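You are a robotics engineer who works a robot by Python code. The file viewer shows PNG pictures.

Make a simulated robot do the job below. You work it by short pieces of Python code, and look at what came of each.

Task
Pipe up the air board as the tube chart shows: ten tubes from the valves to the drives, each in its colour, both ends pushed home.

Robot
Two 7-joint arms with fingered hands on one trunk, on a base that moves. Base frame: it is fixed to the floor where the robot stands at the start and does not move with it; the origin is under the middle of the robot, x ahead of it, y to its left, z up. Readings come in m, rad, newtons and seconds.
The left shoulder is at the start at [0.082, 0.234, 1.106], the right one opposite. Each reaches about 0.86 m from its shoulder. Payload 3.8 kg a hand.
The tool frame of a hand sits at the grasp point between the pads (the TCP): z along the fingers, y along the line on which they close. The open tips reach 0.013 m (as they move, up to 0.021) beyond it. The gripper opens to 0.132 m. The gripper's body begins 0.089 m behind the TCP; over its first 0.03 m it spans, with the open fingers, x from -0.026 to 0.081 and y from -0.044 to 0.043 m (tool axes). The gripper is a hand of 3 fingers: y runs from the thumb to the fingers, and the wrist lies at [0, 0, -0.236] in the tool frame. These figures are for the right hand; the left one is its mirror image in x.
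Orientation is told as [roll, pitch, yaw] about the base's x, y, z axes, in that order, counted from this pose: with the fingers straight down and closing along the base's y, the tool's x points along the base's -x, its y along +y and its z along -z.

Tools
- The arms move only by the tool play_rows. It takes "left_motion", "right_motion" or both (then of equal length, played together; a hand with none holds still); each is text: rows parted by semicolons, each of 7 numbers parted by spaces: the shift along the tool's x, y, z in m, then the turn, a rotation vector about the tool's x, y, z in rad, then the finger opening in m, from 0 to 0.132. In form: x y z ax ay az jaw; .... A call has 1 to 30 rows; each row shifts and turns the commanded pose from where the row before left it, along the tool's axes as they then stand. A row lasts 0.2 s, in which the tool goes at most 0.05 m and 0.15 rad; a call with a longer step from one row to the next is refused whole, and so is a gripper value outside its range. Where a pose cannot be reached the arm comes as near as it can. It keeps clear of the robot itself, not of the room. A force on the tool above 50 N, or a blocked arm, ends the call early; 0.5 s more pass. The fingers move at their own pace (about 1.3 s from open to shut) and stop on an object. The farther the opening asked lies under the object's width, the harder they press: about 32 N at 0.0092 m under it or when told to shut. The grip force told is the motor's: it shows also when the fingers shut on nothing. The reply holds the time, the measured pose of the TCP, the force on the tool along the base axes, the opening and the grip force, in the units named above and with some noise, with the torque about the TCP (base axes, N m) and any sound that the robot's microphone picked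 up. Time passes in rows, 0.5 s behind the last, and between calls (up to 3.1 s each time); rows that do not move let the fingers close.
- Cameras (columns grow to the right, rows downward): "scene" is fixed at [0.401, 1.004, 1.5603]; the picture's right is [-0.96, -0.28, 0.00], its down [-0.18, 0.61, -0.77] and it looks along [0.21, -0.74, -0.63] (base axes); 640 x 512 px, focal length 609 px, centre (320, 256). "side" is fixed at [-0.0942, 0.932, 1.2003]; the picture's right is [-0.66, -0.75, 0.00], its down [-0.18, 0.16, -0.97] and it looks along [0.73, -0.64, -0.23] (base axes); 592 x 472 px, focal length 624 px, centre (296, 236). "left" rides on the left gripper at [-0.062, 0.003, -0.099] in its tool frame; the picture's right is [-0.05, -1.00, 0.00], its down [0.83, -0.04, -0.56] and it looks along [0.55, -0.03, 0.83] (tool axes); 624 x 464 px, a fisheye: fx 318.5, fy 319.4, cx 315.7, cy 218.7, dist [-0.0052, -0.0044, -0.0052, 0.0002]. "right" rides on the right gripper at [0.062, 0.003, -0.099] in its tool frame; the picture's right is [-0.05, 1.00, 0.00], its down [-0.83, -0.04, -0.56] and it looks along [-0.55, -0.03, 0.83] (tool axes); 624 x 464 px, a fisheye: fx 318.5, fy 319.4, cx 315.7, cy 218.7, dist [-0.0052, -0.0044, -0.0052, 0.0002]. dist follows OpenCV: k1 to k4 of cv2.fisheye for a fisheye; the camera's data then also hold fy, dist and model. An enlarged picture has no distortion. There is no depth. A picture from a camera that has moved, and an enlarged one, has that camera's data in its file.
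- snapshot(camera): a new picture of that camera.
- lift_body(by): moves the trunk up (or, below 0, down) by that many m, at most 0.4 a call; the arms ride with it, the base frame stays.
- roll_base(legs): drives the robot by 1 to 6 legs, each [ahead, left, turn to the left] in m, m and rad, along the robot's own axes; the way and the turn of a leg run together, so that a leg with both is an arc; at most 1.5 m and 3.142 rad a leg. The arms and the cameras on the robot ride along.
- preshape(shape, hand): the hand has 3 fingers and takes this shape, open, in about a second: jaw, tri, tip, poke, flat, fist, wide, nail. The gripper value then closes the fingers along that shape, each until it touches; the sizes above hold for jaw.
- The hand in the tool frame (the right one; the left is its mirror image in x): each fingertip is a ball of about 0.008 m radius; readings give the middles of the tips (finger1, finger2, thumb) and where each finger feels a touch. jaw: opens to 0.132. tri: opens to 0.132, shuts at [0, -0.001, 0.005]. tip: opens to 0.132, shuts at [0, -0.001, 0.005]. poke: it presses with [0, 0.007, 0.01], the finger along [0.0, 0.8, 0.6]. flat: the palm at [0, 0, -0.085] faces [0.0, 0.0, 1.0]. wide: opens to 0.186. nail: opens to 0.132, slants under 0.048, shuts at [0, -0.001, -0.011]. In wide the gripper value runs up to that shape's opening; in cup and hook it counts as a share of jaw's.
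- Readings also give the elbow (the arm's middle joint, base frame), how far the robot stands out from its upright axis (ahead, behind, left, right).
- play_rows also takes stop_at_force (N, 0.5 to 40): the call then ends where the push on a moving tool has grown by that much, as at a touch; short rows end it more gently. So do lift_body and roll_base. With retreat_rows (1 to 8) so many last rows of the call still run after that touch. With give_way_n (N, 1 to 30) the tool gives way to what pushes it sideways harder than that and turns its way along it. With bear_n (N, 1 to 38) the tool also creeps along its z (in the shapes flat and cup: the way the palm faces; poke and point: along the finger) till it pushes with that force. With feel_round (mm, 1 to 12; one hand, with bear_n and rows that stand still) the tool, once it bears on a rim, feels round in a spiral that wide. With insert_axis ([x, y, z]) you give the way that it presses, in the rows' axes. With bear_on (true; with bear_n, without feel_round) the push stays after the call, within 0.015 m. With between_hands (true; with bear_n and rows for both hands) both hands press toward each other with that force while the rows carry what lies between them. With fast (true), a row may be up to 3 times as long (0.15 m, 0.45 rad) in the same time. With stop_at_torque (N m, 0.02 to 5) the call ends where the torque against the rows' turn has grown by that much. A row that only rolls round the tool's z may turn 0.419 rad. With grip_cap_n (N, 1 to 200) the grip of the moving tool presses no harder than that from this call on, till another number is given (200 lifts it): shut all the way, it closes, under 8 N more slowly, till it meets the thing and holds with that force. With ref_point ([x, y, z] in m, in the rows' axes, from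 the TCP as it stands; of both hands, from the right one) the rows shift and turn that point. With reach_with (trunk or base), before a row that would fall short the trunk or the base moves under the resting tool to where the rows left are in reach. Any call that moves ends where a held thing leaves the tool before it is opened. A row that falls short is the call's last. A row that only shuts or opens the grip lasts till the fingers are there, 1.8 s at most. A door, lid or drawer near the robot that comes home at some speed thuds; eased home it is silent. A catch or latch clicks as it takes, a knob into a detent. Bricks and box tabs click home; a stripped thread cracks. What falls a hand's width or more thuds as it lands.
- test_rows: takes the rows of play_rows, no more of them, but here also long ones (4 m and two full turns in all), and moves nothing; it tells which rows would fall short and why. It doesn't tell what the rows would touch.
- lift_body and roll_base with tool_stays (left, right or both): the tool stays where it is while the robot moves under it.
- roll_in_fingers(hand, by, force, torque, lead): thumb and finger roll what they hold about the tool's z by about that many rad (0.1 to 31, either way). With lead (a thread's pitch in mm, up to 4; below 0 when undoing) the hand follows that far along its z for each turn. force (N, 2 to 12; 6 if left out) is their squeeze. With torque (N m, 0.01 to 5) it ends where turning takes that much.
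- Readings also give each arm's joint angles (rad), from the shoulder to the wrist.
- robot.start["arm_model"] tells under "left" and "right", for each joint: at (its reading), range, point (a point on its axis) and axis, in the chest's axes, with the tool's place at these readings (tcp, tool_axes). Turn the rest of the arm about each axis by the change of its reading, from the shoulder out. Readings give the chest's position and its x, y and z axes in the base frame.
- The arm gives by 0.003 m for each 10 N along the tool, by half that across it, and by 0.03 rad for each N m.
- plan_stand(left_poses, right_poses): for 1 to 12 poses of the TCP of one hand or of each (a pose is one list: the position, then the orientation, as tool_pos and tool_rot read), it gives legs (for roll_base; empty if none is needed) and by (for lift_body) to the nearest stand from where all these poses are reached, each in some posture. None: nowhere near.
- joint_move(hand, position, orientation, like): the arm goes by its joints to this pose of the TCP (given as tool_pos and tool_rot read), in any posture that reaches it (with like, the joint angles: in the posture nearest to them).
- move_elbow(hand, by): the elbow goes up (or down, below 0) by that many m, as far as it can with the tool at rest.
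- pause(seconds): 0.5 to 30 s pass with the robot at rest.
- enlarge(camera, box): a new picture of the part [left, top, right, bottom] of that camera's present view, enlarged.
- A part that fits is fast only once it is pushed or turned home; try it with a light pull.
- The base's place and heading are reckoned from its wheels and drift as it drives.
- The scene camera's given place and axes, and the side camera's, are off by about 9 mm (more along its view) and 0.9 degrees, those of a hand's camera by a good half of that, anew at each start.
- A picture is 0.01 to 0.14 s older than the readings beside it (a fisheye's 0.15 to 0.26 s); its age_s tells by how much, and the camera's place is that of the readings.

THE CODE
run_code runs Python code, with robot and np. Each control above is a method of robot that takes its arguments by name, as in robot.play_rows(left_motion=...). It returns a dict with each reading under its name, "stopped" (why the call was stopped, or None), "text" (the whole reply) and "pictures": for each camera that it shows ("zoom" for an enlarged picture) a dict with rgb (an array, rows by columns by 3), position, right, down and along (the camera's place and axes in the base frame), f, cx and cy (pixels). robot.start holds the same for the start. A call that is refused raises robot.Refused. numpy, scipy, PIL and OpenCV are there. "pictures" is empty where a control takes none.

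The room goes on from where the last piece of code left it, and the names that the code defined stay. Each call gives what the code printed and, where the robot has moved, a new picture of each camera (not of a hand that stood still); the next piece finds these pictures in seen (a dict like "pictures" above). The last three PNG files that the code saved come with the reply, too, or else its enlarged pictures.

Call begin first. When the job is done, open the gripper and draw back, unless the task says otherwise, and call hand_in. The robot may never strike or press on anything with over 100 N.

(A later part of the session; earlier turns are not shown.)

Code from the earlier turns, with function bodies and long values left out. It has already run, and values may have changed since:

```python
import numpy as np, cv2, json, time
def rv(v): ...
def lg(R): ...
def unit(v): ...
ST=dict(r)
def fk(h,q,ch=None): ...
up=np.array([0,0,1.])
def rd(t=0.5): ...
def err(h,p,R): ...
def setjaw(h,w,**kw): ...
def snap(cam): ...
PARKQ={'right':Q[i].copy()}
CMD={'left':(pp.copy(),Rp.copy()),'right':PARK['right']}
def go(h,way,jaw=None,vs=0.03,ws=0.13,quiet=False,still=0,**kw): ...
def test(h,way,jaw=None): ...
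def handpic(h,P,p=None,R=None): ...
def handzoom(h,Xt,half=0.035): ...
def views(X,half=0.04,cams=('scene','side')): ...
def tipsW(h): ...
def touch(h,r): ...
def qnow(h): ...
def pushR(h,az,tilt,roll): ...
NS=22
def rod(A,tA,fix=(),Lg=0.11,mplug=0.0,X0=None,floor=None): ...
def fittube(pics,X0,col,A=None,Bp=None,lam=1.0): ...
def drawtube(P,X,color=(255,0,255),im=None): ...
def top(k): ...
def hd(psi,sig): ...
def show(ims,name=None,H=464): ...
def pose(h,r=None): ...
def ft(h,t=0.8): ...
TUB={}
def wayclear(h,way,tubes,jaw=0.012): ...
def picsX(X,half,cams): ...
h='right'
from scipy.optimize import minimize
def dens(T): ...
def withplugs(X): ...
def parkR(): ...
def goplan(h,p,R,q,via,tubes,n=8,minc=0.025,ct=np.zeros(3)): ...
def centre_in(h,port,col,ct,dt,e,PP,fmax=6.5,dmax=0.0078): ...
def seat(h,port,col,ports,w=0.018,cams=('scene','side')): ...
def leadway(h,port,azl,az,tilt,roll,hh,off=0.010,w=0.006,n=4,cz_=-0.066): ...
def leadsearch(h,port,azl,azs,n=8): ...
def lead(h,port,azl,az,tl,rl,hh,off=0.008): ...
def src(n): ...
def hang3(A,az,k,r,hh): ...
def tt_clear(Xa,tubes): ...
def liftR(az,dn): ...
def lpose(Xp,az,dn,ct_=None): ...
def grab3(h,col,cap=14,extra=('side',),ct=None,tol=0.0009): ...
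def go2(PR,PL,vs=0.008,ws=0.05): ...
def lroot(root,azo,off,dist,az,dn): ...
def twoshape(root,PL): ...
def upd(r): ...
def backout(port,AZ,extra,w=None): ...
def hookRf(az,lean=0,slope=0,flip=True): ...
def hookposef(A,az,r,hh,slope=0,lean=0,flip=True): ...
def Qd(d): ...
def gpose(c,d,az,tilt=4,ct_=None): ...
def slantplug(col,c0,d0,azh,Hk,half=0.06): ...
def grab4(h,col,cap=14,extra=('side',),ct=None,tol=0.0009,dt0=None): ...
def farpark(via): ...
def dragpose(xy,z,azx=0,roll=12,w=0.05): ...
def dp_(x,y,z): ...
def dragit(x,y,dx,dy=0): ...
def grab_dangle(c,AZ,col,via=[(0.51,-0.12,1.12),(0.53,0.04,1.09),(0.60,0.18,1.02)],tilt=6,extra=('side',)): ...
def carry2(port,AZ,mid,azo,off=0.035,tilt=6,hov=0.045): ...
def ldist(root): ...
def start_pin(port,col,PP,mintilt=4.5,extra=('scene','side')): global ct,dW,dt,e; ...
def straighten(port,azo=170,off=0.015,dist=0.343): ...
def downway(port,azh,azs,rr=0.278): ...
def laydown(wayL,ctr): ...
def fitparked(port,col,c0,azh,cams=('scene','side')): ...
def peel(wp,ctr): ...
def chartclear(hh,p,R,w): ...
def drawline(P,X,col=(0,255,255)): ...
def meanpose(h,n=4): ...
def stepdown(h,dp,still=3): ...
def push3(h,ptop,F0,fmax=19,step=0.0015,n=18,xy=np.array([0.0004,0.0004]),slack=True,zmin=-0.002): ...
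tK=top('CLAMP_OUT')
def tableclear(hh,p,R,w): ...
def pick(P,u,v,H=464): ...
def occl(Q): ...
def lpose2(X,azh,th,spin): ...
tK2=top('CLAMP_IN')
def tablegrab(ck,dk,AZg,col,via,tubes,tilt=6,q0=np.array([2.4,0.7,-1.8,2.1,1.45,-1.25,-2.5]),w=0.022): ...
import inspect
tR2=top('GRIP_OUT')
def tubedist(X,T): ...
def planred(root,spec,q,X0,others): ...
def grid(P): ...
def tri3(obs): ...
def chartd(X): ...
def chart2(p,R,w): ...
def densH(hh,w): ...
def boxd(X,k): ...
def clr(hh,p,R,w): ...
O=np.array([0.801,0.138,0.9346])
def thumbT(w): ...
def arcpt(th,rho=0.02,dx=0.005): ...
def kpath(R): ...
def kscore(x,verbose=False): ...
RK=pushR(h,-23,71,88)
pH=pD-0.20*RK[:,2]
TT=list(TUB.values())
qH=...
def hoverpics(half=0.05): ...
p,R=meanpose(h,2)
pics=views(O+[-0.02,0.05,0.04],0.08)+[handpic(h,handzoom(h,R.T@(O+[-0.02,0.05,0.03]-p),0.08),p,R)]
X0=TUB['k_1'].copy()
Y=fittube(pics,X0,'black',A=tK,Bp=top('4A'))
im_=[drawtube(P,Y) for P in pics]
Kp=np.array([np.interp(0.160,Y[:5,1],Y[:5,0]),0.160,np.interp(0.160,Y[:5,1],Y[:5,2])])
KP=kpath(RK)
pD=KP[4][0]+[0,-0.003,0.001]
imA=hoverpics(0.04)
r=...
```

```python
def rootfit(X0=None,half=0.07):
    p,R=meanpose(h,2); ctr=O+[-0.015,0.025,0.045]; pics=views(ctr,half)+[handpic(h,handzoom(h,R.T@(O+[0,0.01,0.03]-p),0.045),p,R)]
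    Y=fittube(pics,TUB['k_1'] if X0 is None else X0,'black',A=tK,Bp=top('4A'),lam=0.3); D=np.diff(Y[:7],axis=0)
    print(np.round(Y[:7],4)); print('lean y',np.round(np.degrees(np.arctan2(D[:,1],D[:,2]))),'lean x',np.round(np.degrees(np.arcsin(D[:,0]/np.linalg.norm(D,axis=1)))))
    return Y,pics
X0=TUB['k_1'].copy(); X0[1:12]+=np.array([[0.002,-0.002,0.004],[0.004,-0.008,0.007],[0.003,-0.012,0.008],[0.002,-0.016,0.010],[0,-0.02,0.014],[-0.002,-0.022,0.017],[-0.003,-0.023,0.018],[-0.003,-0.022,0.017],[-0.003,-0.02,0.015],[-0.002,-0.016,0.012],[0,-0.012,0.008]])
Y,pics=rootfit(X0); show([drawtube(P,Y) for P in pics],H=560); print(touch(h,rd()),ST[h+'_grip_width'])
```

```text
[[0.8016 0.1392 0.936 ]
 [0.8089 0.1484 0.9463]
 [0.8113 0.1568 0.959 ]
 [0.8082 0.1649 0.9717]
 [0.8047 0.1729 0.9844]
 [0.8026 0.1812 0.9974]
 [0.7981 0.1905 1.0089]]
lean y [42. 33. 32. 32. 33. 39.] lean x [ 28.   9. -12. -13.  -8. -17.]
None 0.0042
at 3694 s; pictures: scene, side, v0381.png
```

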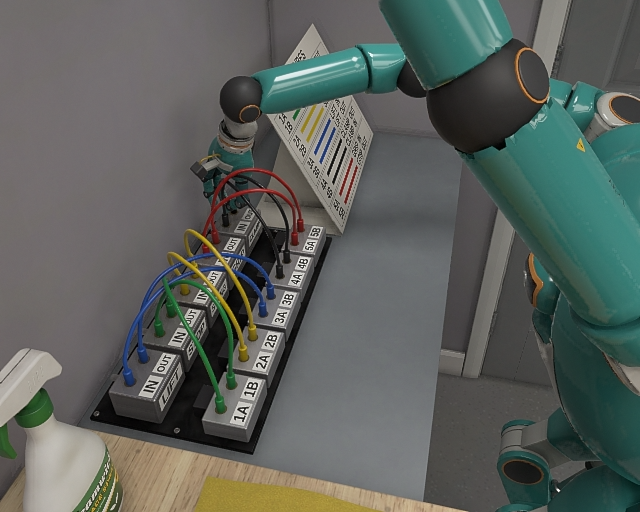

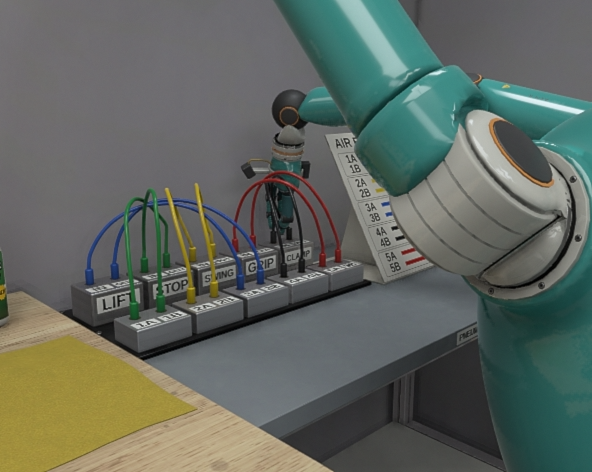

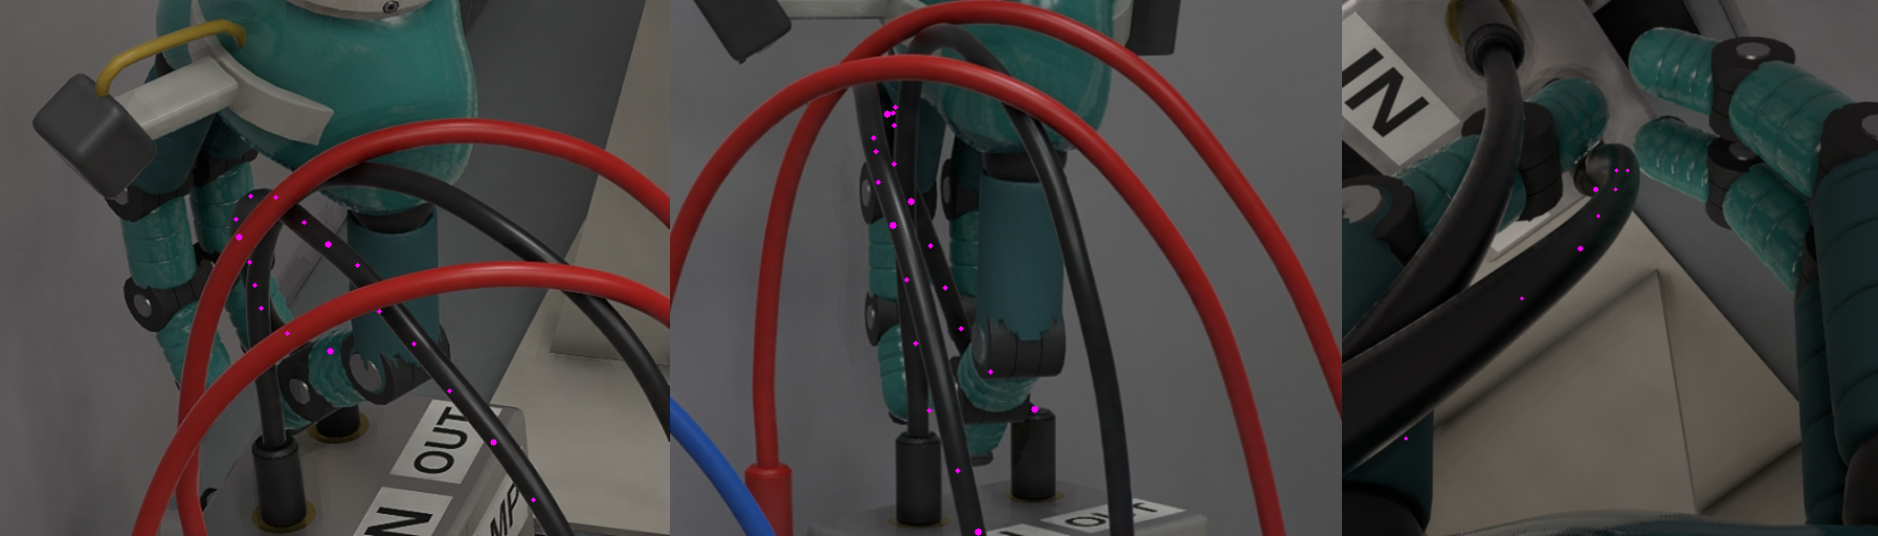

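```python
TUB['k_1']=Y; hole=np.array([0.001,0.003,0.005])
TD={k:dens(dens(withplugs(TUB[k]))) for k in ('r_1','r_2','k_2')}
def leanpt(th,azd=55,rho=0.021): t=np.radians(th); return O+[0,0,0.001]+rho*(np.sin(t)*hd(azd,0)+np.cos(t)*up)
Hs=np.array([0.810,0.153,0.953]); He=leanpt(-28)-0.002*hd(55,0); print(Hs,He)
def escore(x,verbose=False):
    R=pushR(h,*x); m=clr(h,He-R@hole,R,0.0)
    if verbose: print(np.round(x),{k:round(v_*1e3) for k,v_ in m.items()},np.round(np.degrees(np.linalg.norm(lg(R@RK.T)))))
    return min(m['chart']-0.004,m['leg']-0.004,m['wall']-0.006,min(m[k] for k in TD)+0.008)-0.01*np.linalg.norm(lg(R@RK.T))
escore(np.array([-23,71,88.]),True); x0=np.array([-23,71,88.]); r_=minimize(lambda x:-escore(x),x0,method='Nelder-Mead',options=dict(maxfev=150,initial_simplex=np.vstack([x0,x0+np.eye(3)*5]))); escore(r_.x,True); RE=pushR(h,*r_.x)
wv=lg(RE@RK.T); stroke=[]
for f,X in ((0,Hs),(0.33,leanpt(22)),(0.66,leanpt(-3)),(1,He)):
    R=rv(wv*f)@RK; stroke.append((X-R@hole,R)); print(np.round(X,4),{k:round(v_*1e3) for k,v_ in clr(h,*stroke[-1],0.002).items()})
print(test(h,stroke)[:100])
r=go(h,stroke[0],vs=0.002,quiet=True,stop_at_force=2.5); print(r['stopped'],ft(h)[0])
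Y,pics=rootfit(); show([drawline(P,np.vstack([Y[:5],tipsW(h)])) for P in pics],H=560)
```

```text
[0.81  0.153 0.953] [0.7942 0.1283 0.9541]
[-23.  71.  88.] {'chart': 6, 'leg': 25, 'wall': 38, 'top': 30, 'r_1': 61, 'r_2': 14, 'k_2': 13} 0.0
[-57.  71. 116.] {'chart': 30, 'leg': 30, 'wall': 32, 'top': 31, 'r_1': 58, 'r_2': 18, 'k_2': 20} 12.0
[0.81  0.153 0.953] {'chart': 32, 'leg': 53, 'wall': 21, 'top': 29, 'r_1': 51, 'r_2': 15, 'k_2': 11}
[0.8055 0.1444 0.9551] {'chart': 31, 'leg': 45, 'wall': 24, 'top': 31, 'r_1': 54, 'r_2': 17, 'k_2': 18}
[0.8004 0.1371 0.9566] {'chart': 31, 'leg': 38, 'wall': 27, 'top': 33, 'r_1': 57, 'r_2': 18, 'k_2': 20}
[0.7942 0.1283 0.9541] {'chart': 30, 'leg': 29, 'wall': 31, 'top': 31, 'r_1': 58, 'r_2': 18, 'k_2': 20}
every row is in reach
None [ 0.42  0.57 -0.56]
[[0.8009 0.139  0.9352]
 [0.8075 0.1462 0.9474]
 [0.8088 0.1561 0.9592]
 [0.8055 0.1623 0.973 ]
 [0.8022 0.169  0.9865]
 [0.8031 0.1766 1.    ]
 [0.7982 0.1859 1.0113]]
lean y [31. 40. 25. 26. 29. 40.] lean x [ 25.   5. -12. -12.   3. -18.]
at 3699 s; pictures: scene, right, side, v0382.png
```

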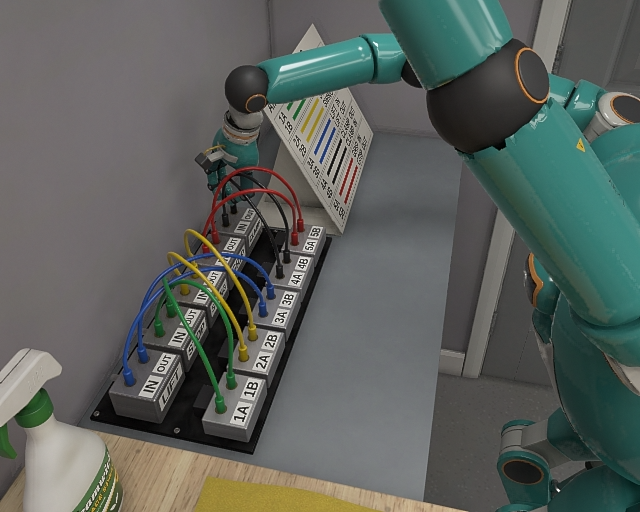

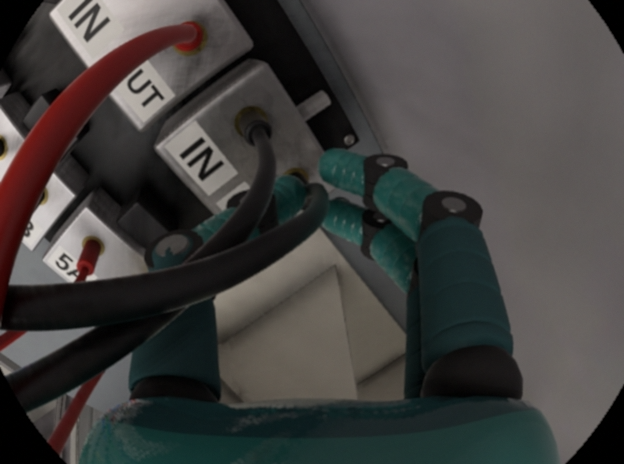

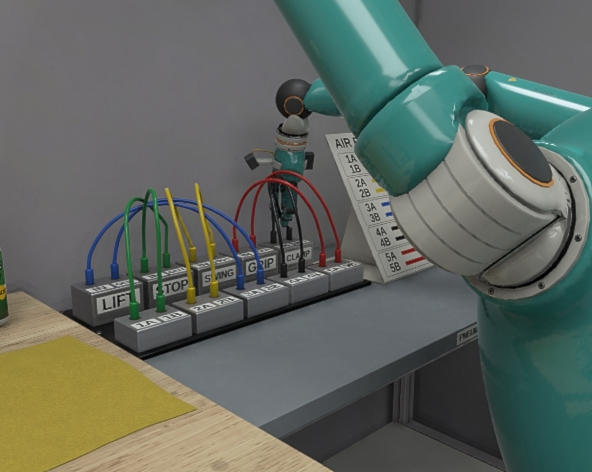

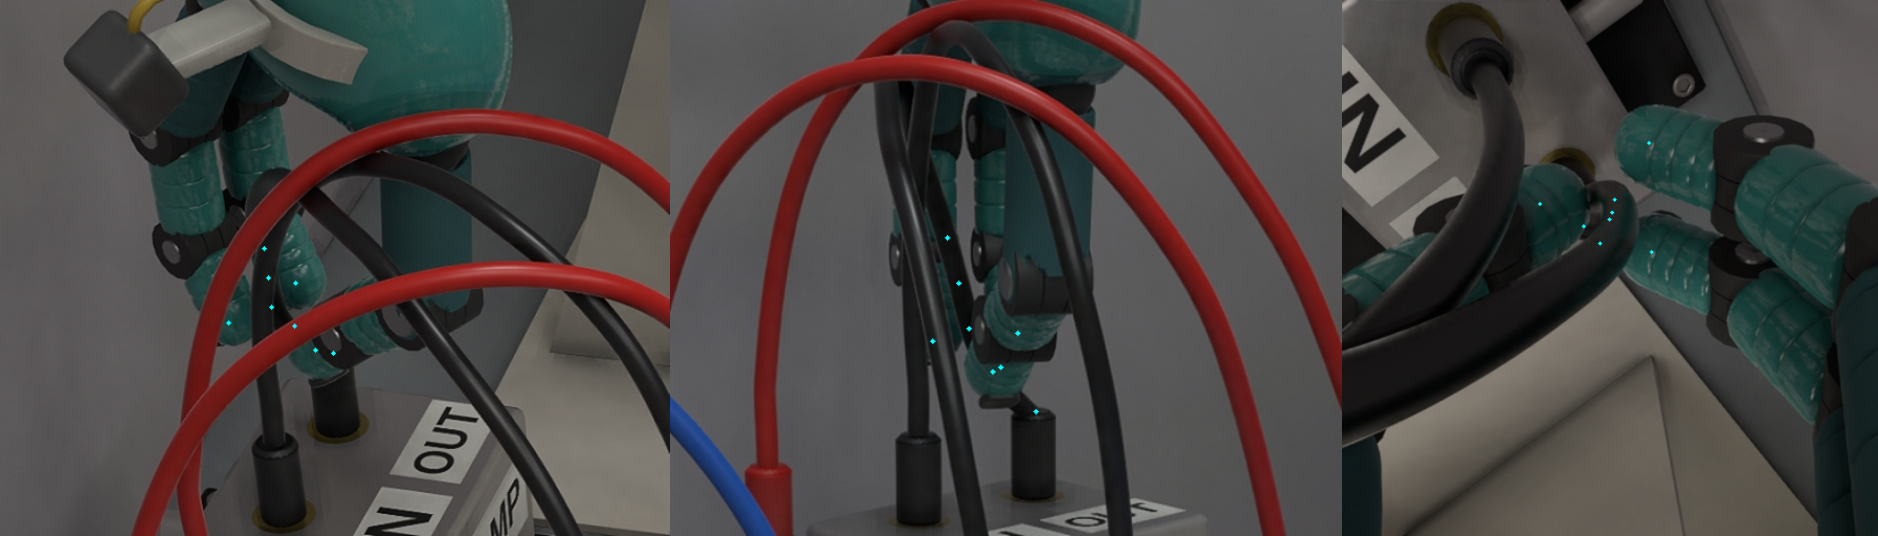

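```python
setjaw(h,0.0,grip_cap_n=5); r=rd(1.0); print(ST[h+'_grip_width'],ST[h+'_grasp_force'],touch(h,r),ft(h)[0]); ims=[]
def twopics(): return [views(O+[0,0.005,0.02],0.035,('side',))[0]['rgb'],handzoom(h,hole,0.03)['rgb']]
ims+=twopics()
for P in stroke[1:3]:
    r=go(h,P,vs=0.002,ws=0.02,quiet=True,stop_at_force=3); print(r['stopped'],ft(h)[0],ST[h+'_grip_width']); ims+=twopics()
    if r['stopped']: break
show(ims[0::2]); show(ims[1::2])
```

```text
0.0 4.9 None [-0.43 -0.02  0.45]
None [0.15 1.02 1.2 ] 0.0
None [ 0.21  0.44 -0.13] 0.0
at 3706 s; pictures: scene, right, side, v0383.png, v0384.png
```

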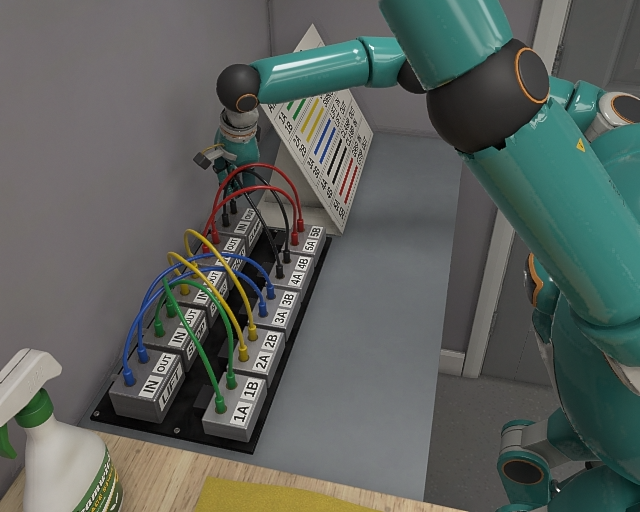

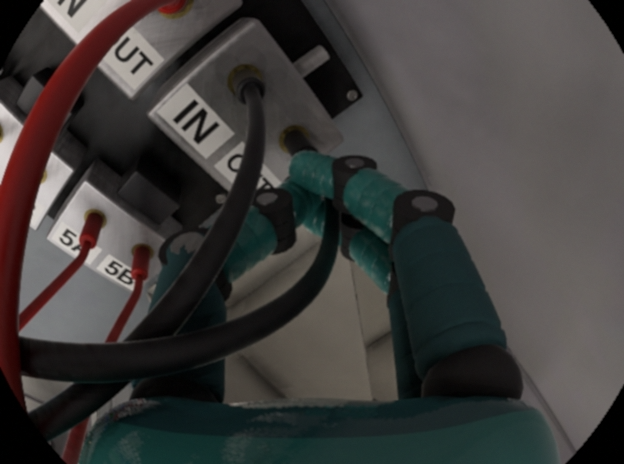

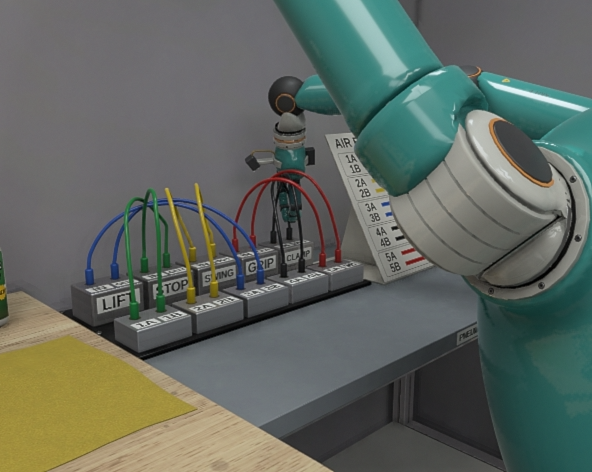

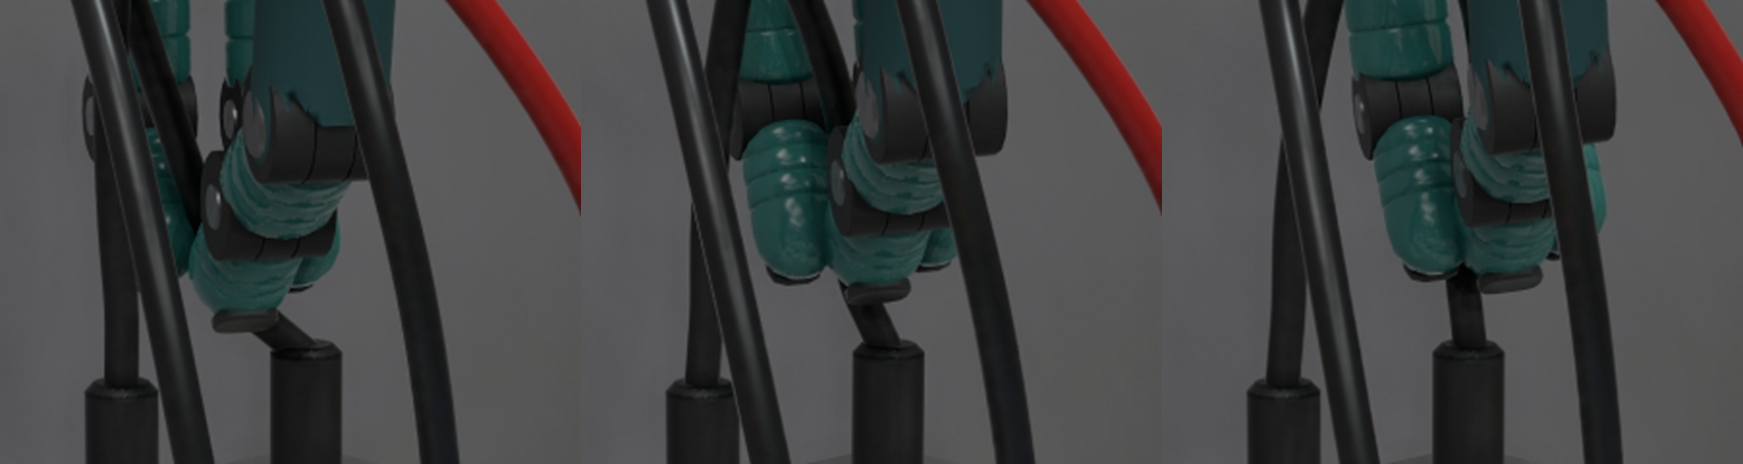

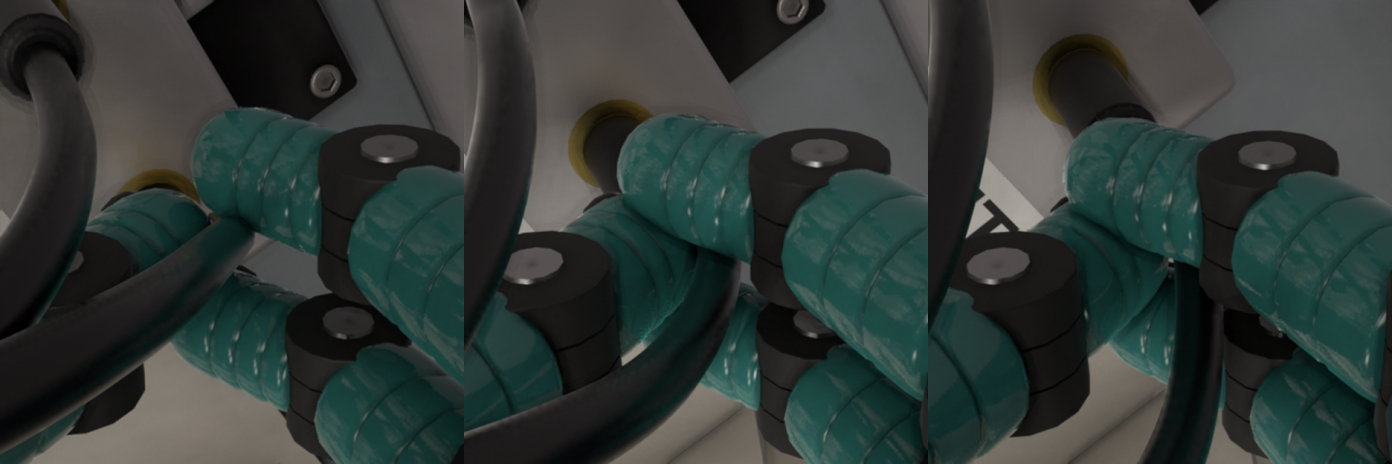

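```python
r=go(h,stroke[3],vs=0.002,ws=0.02,quiet=True,stop_at_force=3); print(r['stopped'],ft(h)[0],ST[h+'_grip_width']); rd(1.5)
ims=twopics()+[views(O+[0,0.0,0.015],0.035,('scene',))[0]['rgb']]; show(ims)
r=go(h,stroke[2],vs=0.002,ws=0.02,quiet=True,stop_at_force=3); setjaw(h,0.018,grip_cap_n=200); rd(1.5); print(ft(h)[0])
ims=twopics()+[views(O+[0,0.0,0.015],0.035,('scene',))[0]['rgb']]; show(ims)
```

```text
STOPPED right stopped in row 6 (right hand): the force on the tool changed by as much as was asked; the commanded pose now lies on the row's line, as far along as the tool got
stopped in row 6 (right hand): the force on the tool changed by as much as was asked; the commanded pose now lies on the row's line, as far along as the tool got [1.38 2.3  1.18] 0.0
[ 0.21 -0.23  0.09]
at 3715 s; pictures: scene, right, side, v0385.png, v0386.png
```

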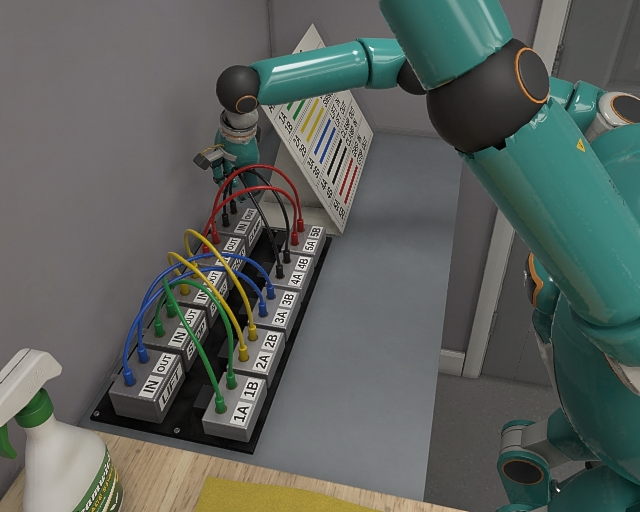

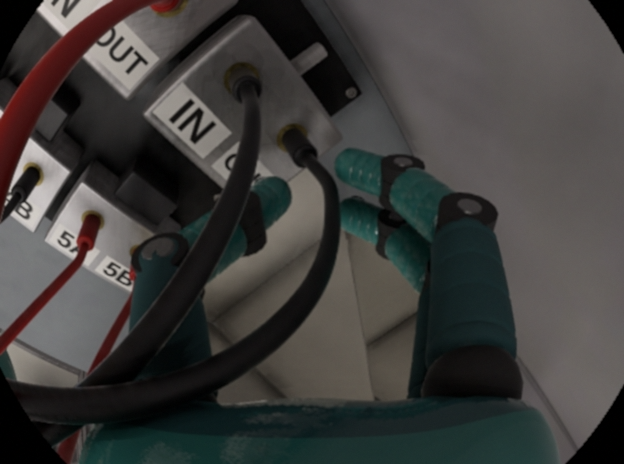

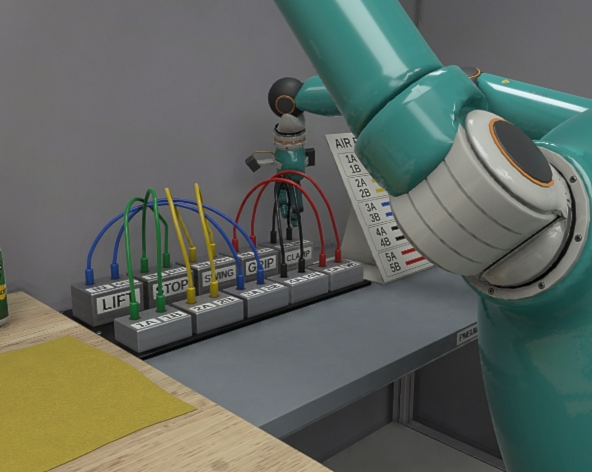

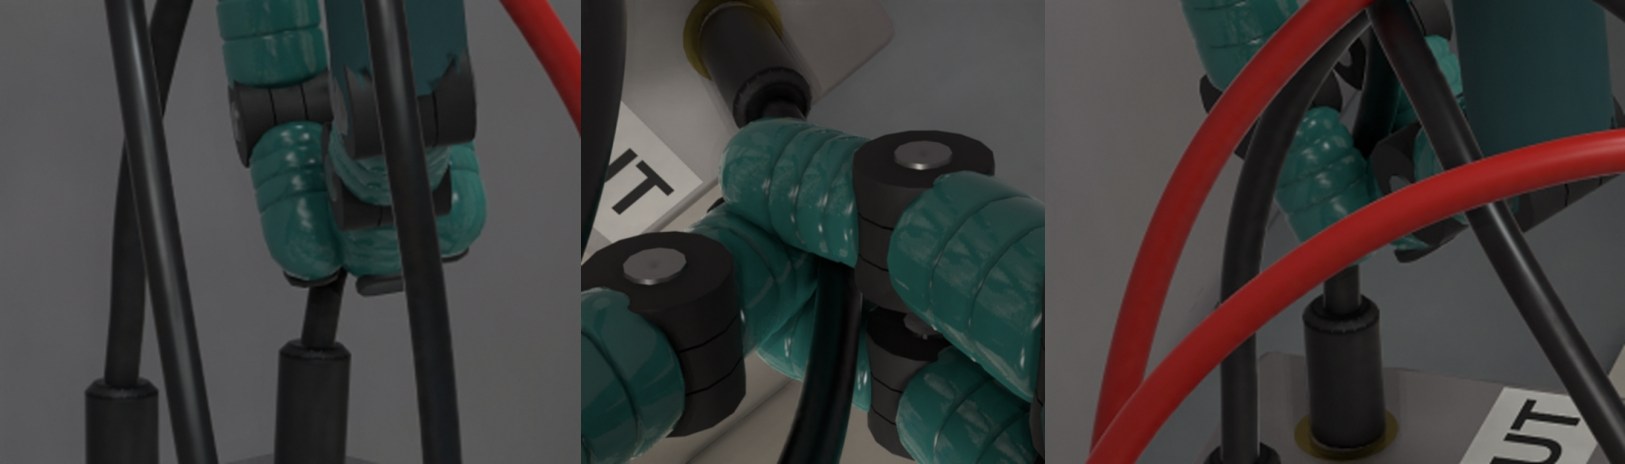

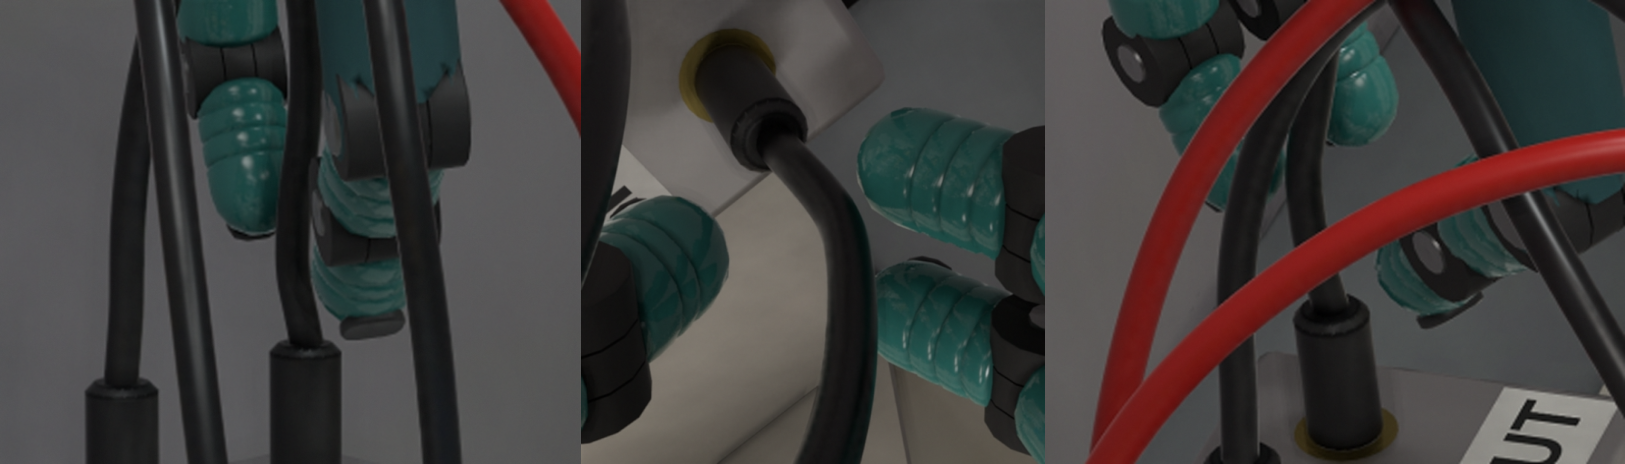

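```python
p,R=meanpose(h,2); ctr=np.array([0.745,0.2,0.99]); pics=views(ctr,0.12)+[handpic(h,snap(h),p,R)]
Xn=rod(tK,hd(60,-80),[(NS,top('4A'),-up)]); Xn[:,0]+=0.012*np.sin(np.pi*np.linspace(0,1,NS+1))**2*(np.linspace(0,1,NS+1)<0.5); Xn[:,1]-=0.008*np.sin(np.pi*np.linspace(0,1,NS+1))
Y=fittube(pics,Xn,'black',A=tK,Bp=top('4A'),lam=0.6); print(np.round(Y[::2],3))
Y2=fittube(pics,TUB['k_2'],'black',A=tK2,Bp=top('4B'),lam=0.6); Y3=fittube(pics,TUB['r_2'],'red',A=tR2,Bp=top('5B'))
show([drawtube(P,Y2,im=drawtube(P,Y,color=(0,255,255),im=drawtube(P,Y3,color=(255,255,0)))) for P in pics],H=600)
TD={'k_1':dens(dens(Y)),'k_2':dens(dens(Y2)),'r_2':dens(dens(Y3))}; p0,R0=CMD[h]; print(np.round(R0,2))
for sh in (0,0.01,0.018):
    print('shift',sh)
    for b_ in (0,0.02,0.04,0.06,0.08,0.10,0.13,0.17):
        print('  ',b_,{k:round(v_*1e3) for k,v_ in clr(h,p0-sh*R0[:,0]+b_*unit(up-R0[:,2]),R0,0.02).items() if k not in ('top','leg')})
```

```text
[[0.803 0.14  0.934]
 [0.804 0.139 0.965]
 [0.8   0.152 0.992]
 [0.794 0.167 1.017]
 [0.774 0.181 1.035]
 [0.758 0.203 1.047]
 [0.737 0.223 1.037]
 [0.718 0.24  1.019]
 [0.698 0.253 0.999]
 [0.683 0.263 0.974]
 [0.673 0.269 0.945]
 [0.667 0.27  0.915]]
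[[ 0.5   0.84  0.22]
 [ 0.86 -0.45 -0.23]
 [-0.09  0.3  -0.95]]
shift 0
   0 {'chart': 31, 'wall': 24, 'k_1': -1, 'k_2': 9, 'r_2': 9}
   0.02 {'chart': 32, 'wall': 26, 'k_1': 4, 'k_2': 7, 'r_2': 15}
   0.04 {'chart': 37, 'wall': 28, 'k_1': 7, 'k_2': 9, 'r_2': 16}
   0.06 {'chart': 47, 'wall': 30, 'k_1': 10, 'k_2': 10, 'r_2': 14}
   0.08 {'chart': 47, 'wall': 33, 'k_1': 9, 'k_2': 15, 'r_2': 14}
   0.1 {'chart': 48, 'wall': 35, 'k_1': 16, 'k_2': 25, 'r_2': 21}
   0.13 {'chart': 48, 'wall': 38, 'k_1': 35, 'k_2': 47, 'r_2': 36}
   0.17 {'chart': 50, 'wall': 43, 'k_1': 68, 'k_2': 80, 'r_2': 65}
shift 0.01
   0 {'chart': 22, 'wall': 29, 'k_1': 2, 'k_2': 15, 'r_2': 14}
   0.02 {'chart': 24, 'wall': 31, 'k_1': 4, 'k_2': 17, 'r_2': 19}
   0.04 {'chart': 30, 'wall': 33, 'k_1': 10, 'k_2': 18, 'r_2': 21}
   0.06 {'chart': 39, 'wall': 35, 'k_1': 18, 'k_2': 20, 'r_2': 19}
   0.08 {'chart': 37, 'wall': 38, 'k_1': 19, 'k_2': 24, 'r_2': 19}
   0.1 {'chart': 39, 'wall': 40, 'k_1': 25, 'k_2': 33, 'r_2': 26}
   0.13 {'chart': 39, 'wall': 43, 'k_1': 42, 'k_2': 52, 'r_2': 41}
   0.17 {'chart': 41, 'wall': 48, 'k_1': 72, 'k_2': 84, 'r_2': 68}
shift 0.018
   0 {'chart': 15, 'wall': 33, 'k_1': 5, 'k_2': 21, 'r_2': 17}
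   0.02 {'chart': 18, 'wall': 35, 'k_1': 8, 'k_2': 25, 'r_2': 23}
   0.04 {'chart': 25, 'wall': 37, 'k_1': 14, 'k_2': 26, 'r_2': 25}
   0.06 {'chart': 32, 'wall': 39, 'k_1': 23, 'k_2': 28, 'r_2': 23}
   0.08 {'chart': 30, 'wall': 42, 'k_1': 27, 'k_2': 32, 'r_2': 23}
   0.1 {'chart': 32, 'wall': 44, 'k_1': 32, 'k_2': 39, 'r_2': 30}
   0.13 {'chart': 31, 'wall': 47, 'k_1': 48, 'k_2': 57, 'r_2': 44}
   0.17 {'chart': 34, 'wall': 52, 'k_1': 76, 'k_2': 88, 'r_2': 71}
at 3716 s; pictures: scene, side, v0387.png
```

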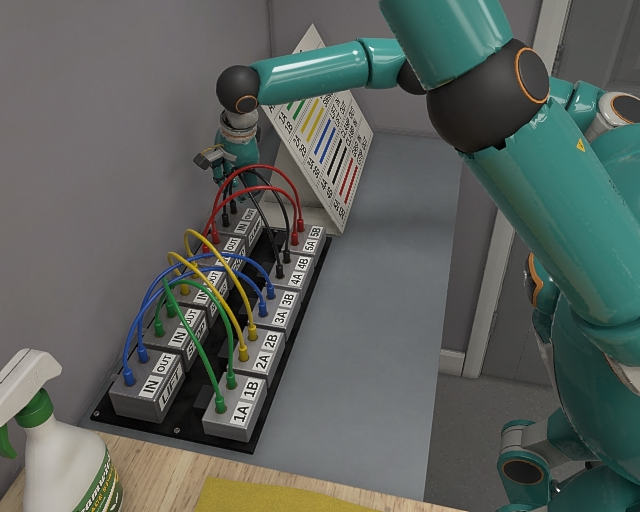

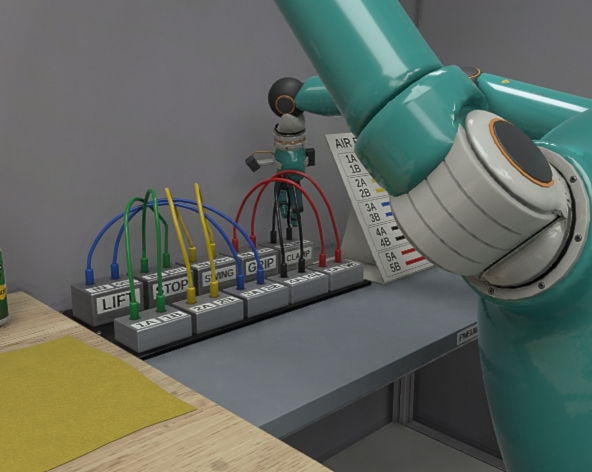

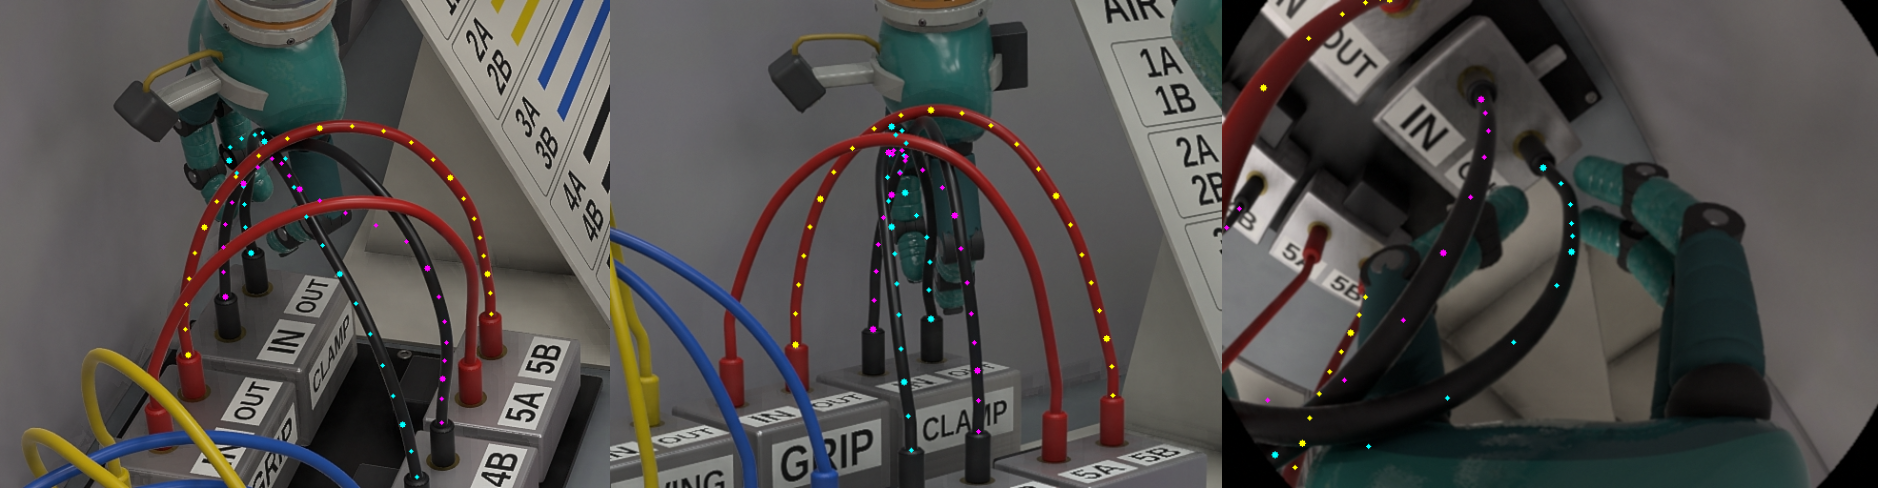

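```python
setjaw(h,0.024,grip_cap_n=200); base=p0-0.010*R0[:,0]+0.002*R0[:,1]; u_=unit(up-R0[:,2]); ims=[]
for b_ in (0.005,0.04,0.08,0.12,0.17):
    r=go(h,(base+b_*u_,R0),vs=0.004,quiet=True,stop_at_force=2.5); print(b_,r['stopped'],ft(h)[0]); ims.append(snap(h)['rgb'])
    if r['stopped']: break
rd(1.5); show(ims[:4]); show([P['rgb'] for P in views(np.array([0.745,0.2,0.98]),0.11)],H=700)
```

```text
right at [0.7924 0.1304 0.9663] cmd-meas [-0.  -0.6  0.6] 120.3deg F [-0.4, -0.4, -0.5] w 0.0227 g 0.1 q [ 2.24  0.63 -1.7   0.87  1.67 -1.5   1.2 ]
0.005 None [-0.19 -0.04 -0.12]
right at [0.7878 0.1334 1.0007] cmd-meas [0.6 0.4 0.8] 120.3deg F [0.0, -0.2, -0.1] w 0.0227 g 0.0 q [ 2.28  0.62 -1.67  0.84  1.68 -1.56  1.18]
0.04 None [ 0.06 -0.14 -0.03]
right at [0.783  0.137  1.0405] cmd-meas [0.9 1.3 0.4] 120.3deg F [-0.3, -0.2, -0.2] w 0.0227 g 0.1 q [ 2.34  0.61 -1.64  0.78  1.68 -1.63  1.13]
0.08 None [ 0.16 -0.08 -0.14]
right at [0.779  0.1421 1.0802] cmd-meas [0.4 0.8 0.2] 120.3deg F [-1.5, 0.6, -1.2] w 0.0227 g 0.1 q [ 2.39  0.57 -1.62  0.68  1.68 -1.7   1.08]
0.12 None [ 0.17  0.04 -0.38]
right at [0.7721 0.1485 1.1299] cmd-meas [ 1.7  0.2 -0.1] 120.1deg F [0.0, -0.3, 0.0] w 0.0227 g 0.0 q [ 2.45  0.46 -1.6   0.43  1.66 -1.8   0.94]
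0.17 None [-0.09 -0.09  0.01]
at 3733 s; pictures: scene, right, side, v0388.png, v0389.png
```

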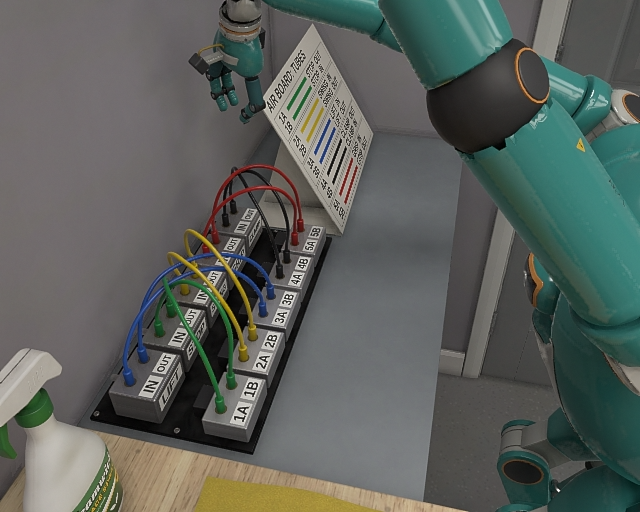

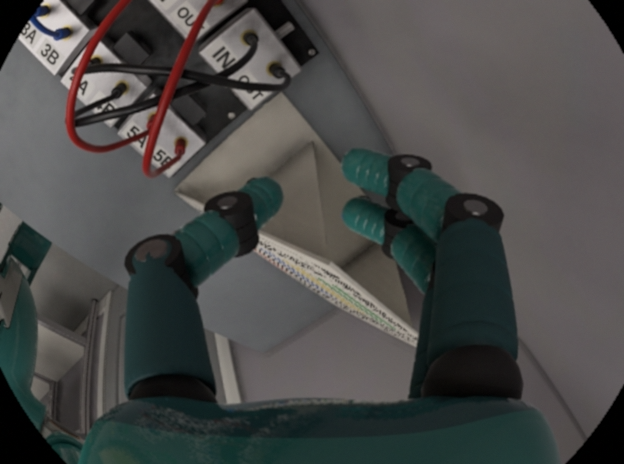

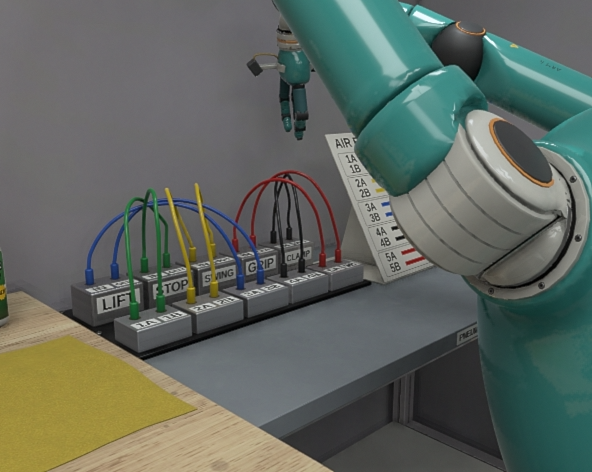

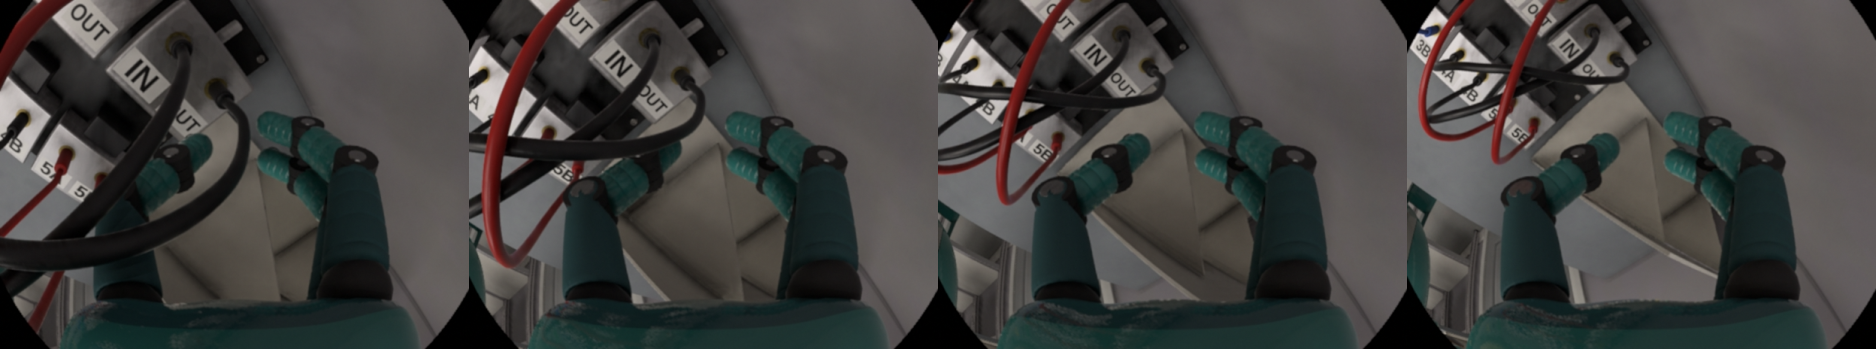

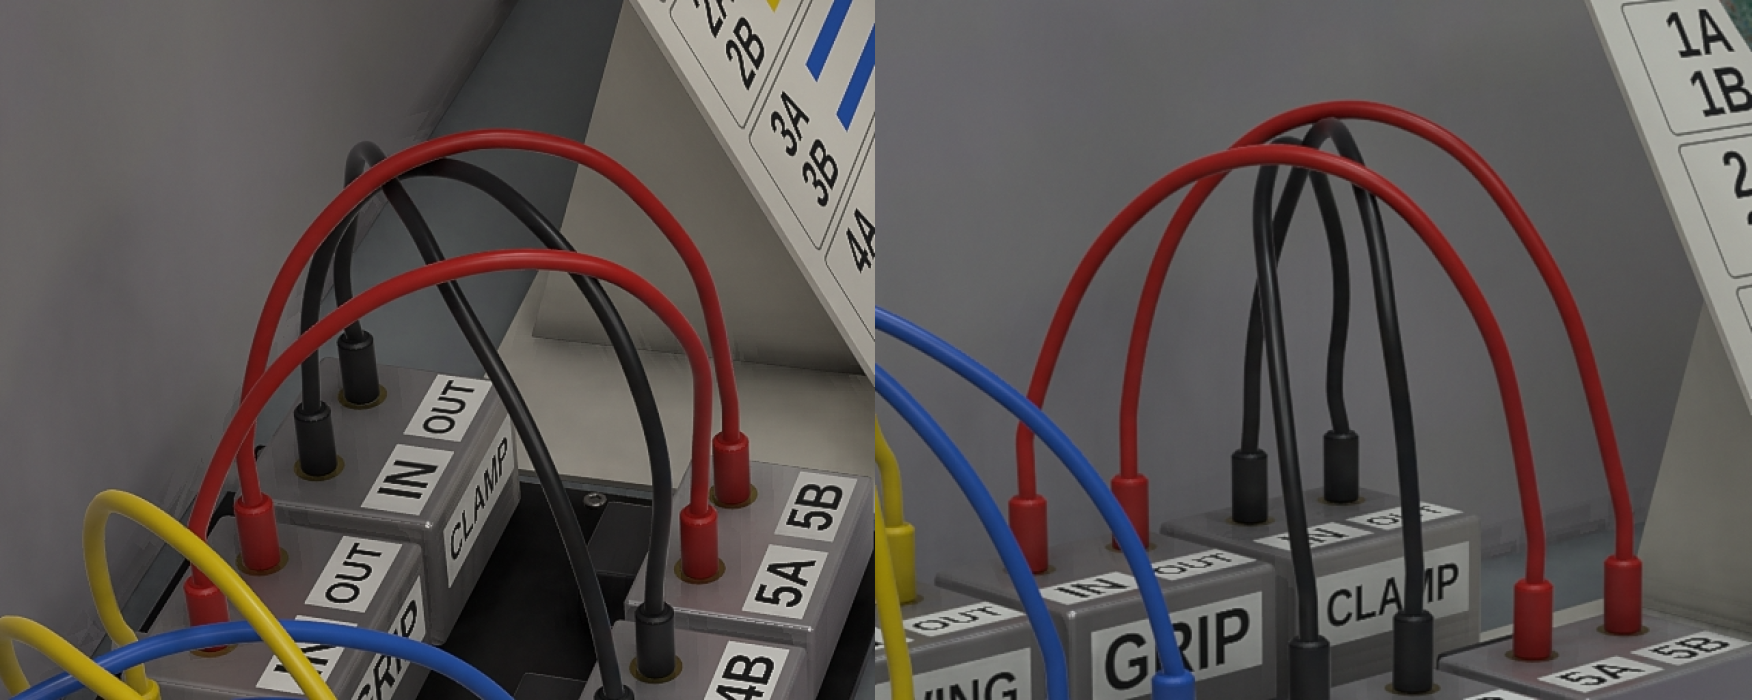

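```python
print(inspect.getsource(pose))
import re
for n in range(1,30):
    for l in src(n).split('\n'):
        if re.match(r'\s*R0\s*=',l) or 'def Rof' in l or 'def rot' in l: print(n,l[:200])
R0=np.diag([-1.,1.,-1.]); e_,w_=err(h,*CMD[h]); print(np.round(e_*1e3,1),np.degrees(np.linalg.norm(w_))); t_,Rf,_,_=fk(h,qnow(h)); print(np.degrees(np.linalg.norm(lg(Rf@pose(h)[1].T))))
```

```text
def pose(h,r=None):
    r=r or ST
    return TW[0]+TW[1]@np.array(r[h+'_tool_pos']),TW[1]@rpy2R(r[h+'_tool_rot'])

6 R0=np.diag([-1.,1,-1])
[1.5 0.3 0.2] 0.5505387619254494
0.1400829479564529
at 3733 s; pictures: none, as the robot has not moved
```

```python
for hh in ('left','right'): print(hh,np.round(fk(hh,PARKQ[hh])[0],3),np.round(PARKQ[hh],2),np.round(qnow(hh),2))
TUB['k_1']=Y
p,R=CMD[h]; way=[(np.array([0.74,0.185,1.14]),R),(np.array([0.64,0.19,1.16]),R),(np.array([0.56,0.12,1.16]),R)]
wayclear(h,way,list(TUB.values()),jaw=0.024); tt=test(h,way); print(tt[:200])
if 'every row' in tt: go(h,way,vs=0.015)
```

```text
left [0.634 0.665 1.322] [ 2.35  1.68 -0.95  1.55  1.6  -1.6  -1.2 ] [ 2.79  0.75 -1.14  0.63  1.34 -0.96 -1.27]
right [0.607 0.083 1.092] [ 2.69  1.3  -1.79  2.27  1.35 -1.48 -0.26] [ 2.45  0.46 -1.6   0.43  1.66 -1.79  0.94]
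room 0.027 tubes [0.267 0.22  0.198 0.265 0.23  0.19  0.094 0.065 0.072 0.075]
room 0.059 tubes [0.267 0.22  0.198 0.265 0.23  0.19  0.094 0.065 0.078 0.075]
room 0.119 tubes [0.294 0.239 0.219 0.276 0.261 0.227 0.119 0.11  0.131 0.118]
every row is in reach
right at [0.5601 0.1196 1.1581] cmd-meas [-0.1  0.4  1.9] 0.3deg F [0.7, -0.4, 0.6] w 0.0227 g 0.0 q [ 2.66  1.08 -1.52  1.72  1.96 -1.87  1.68]
at 3737 s; pictures: scene, right, side
```

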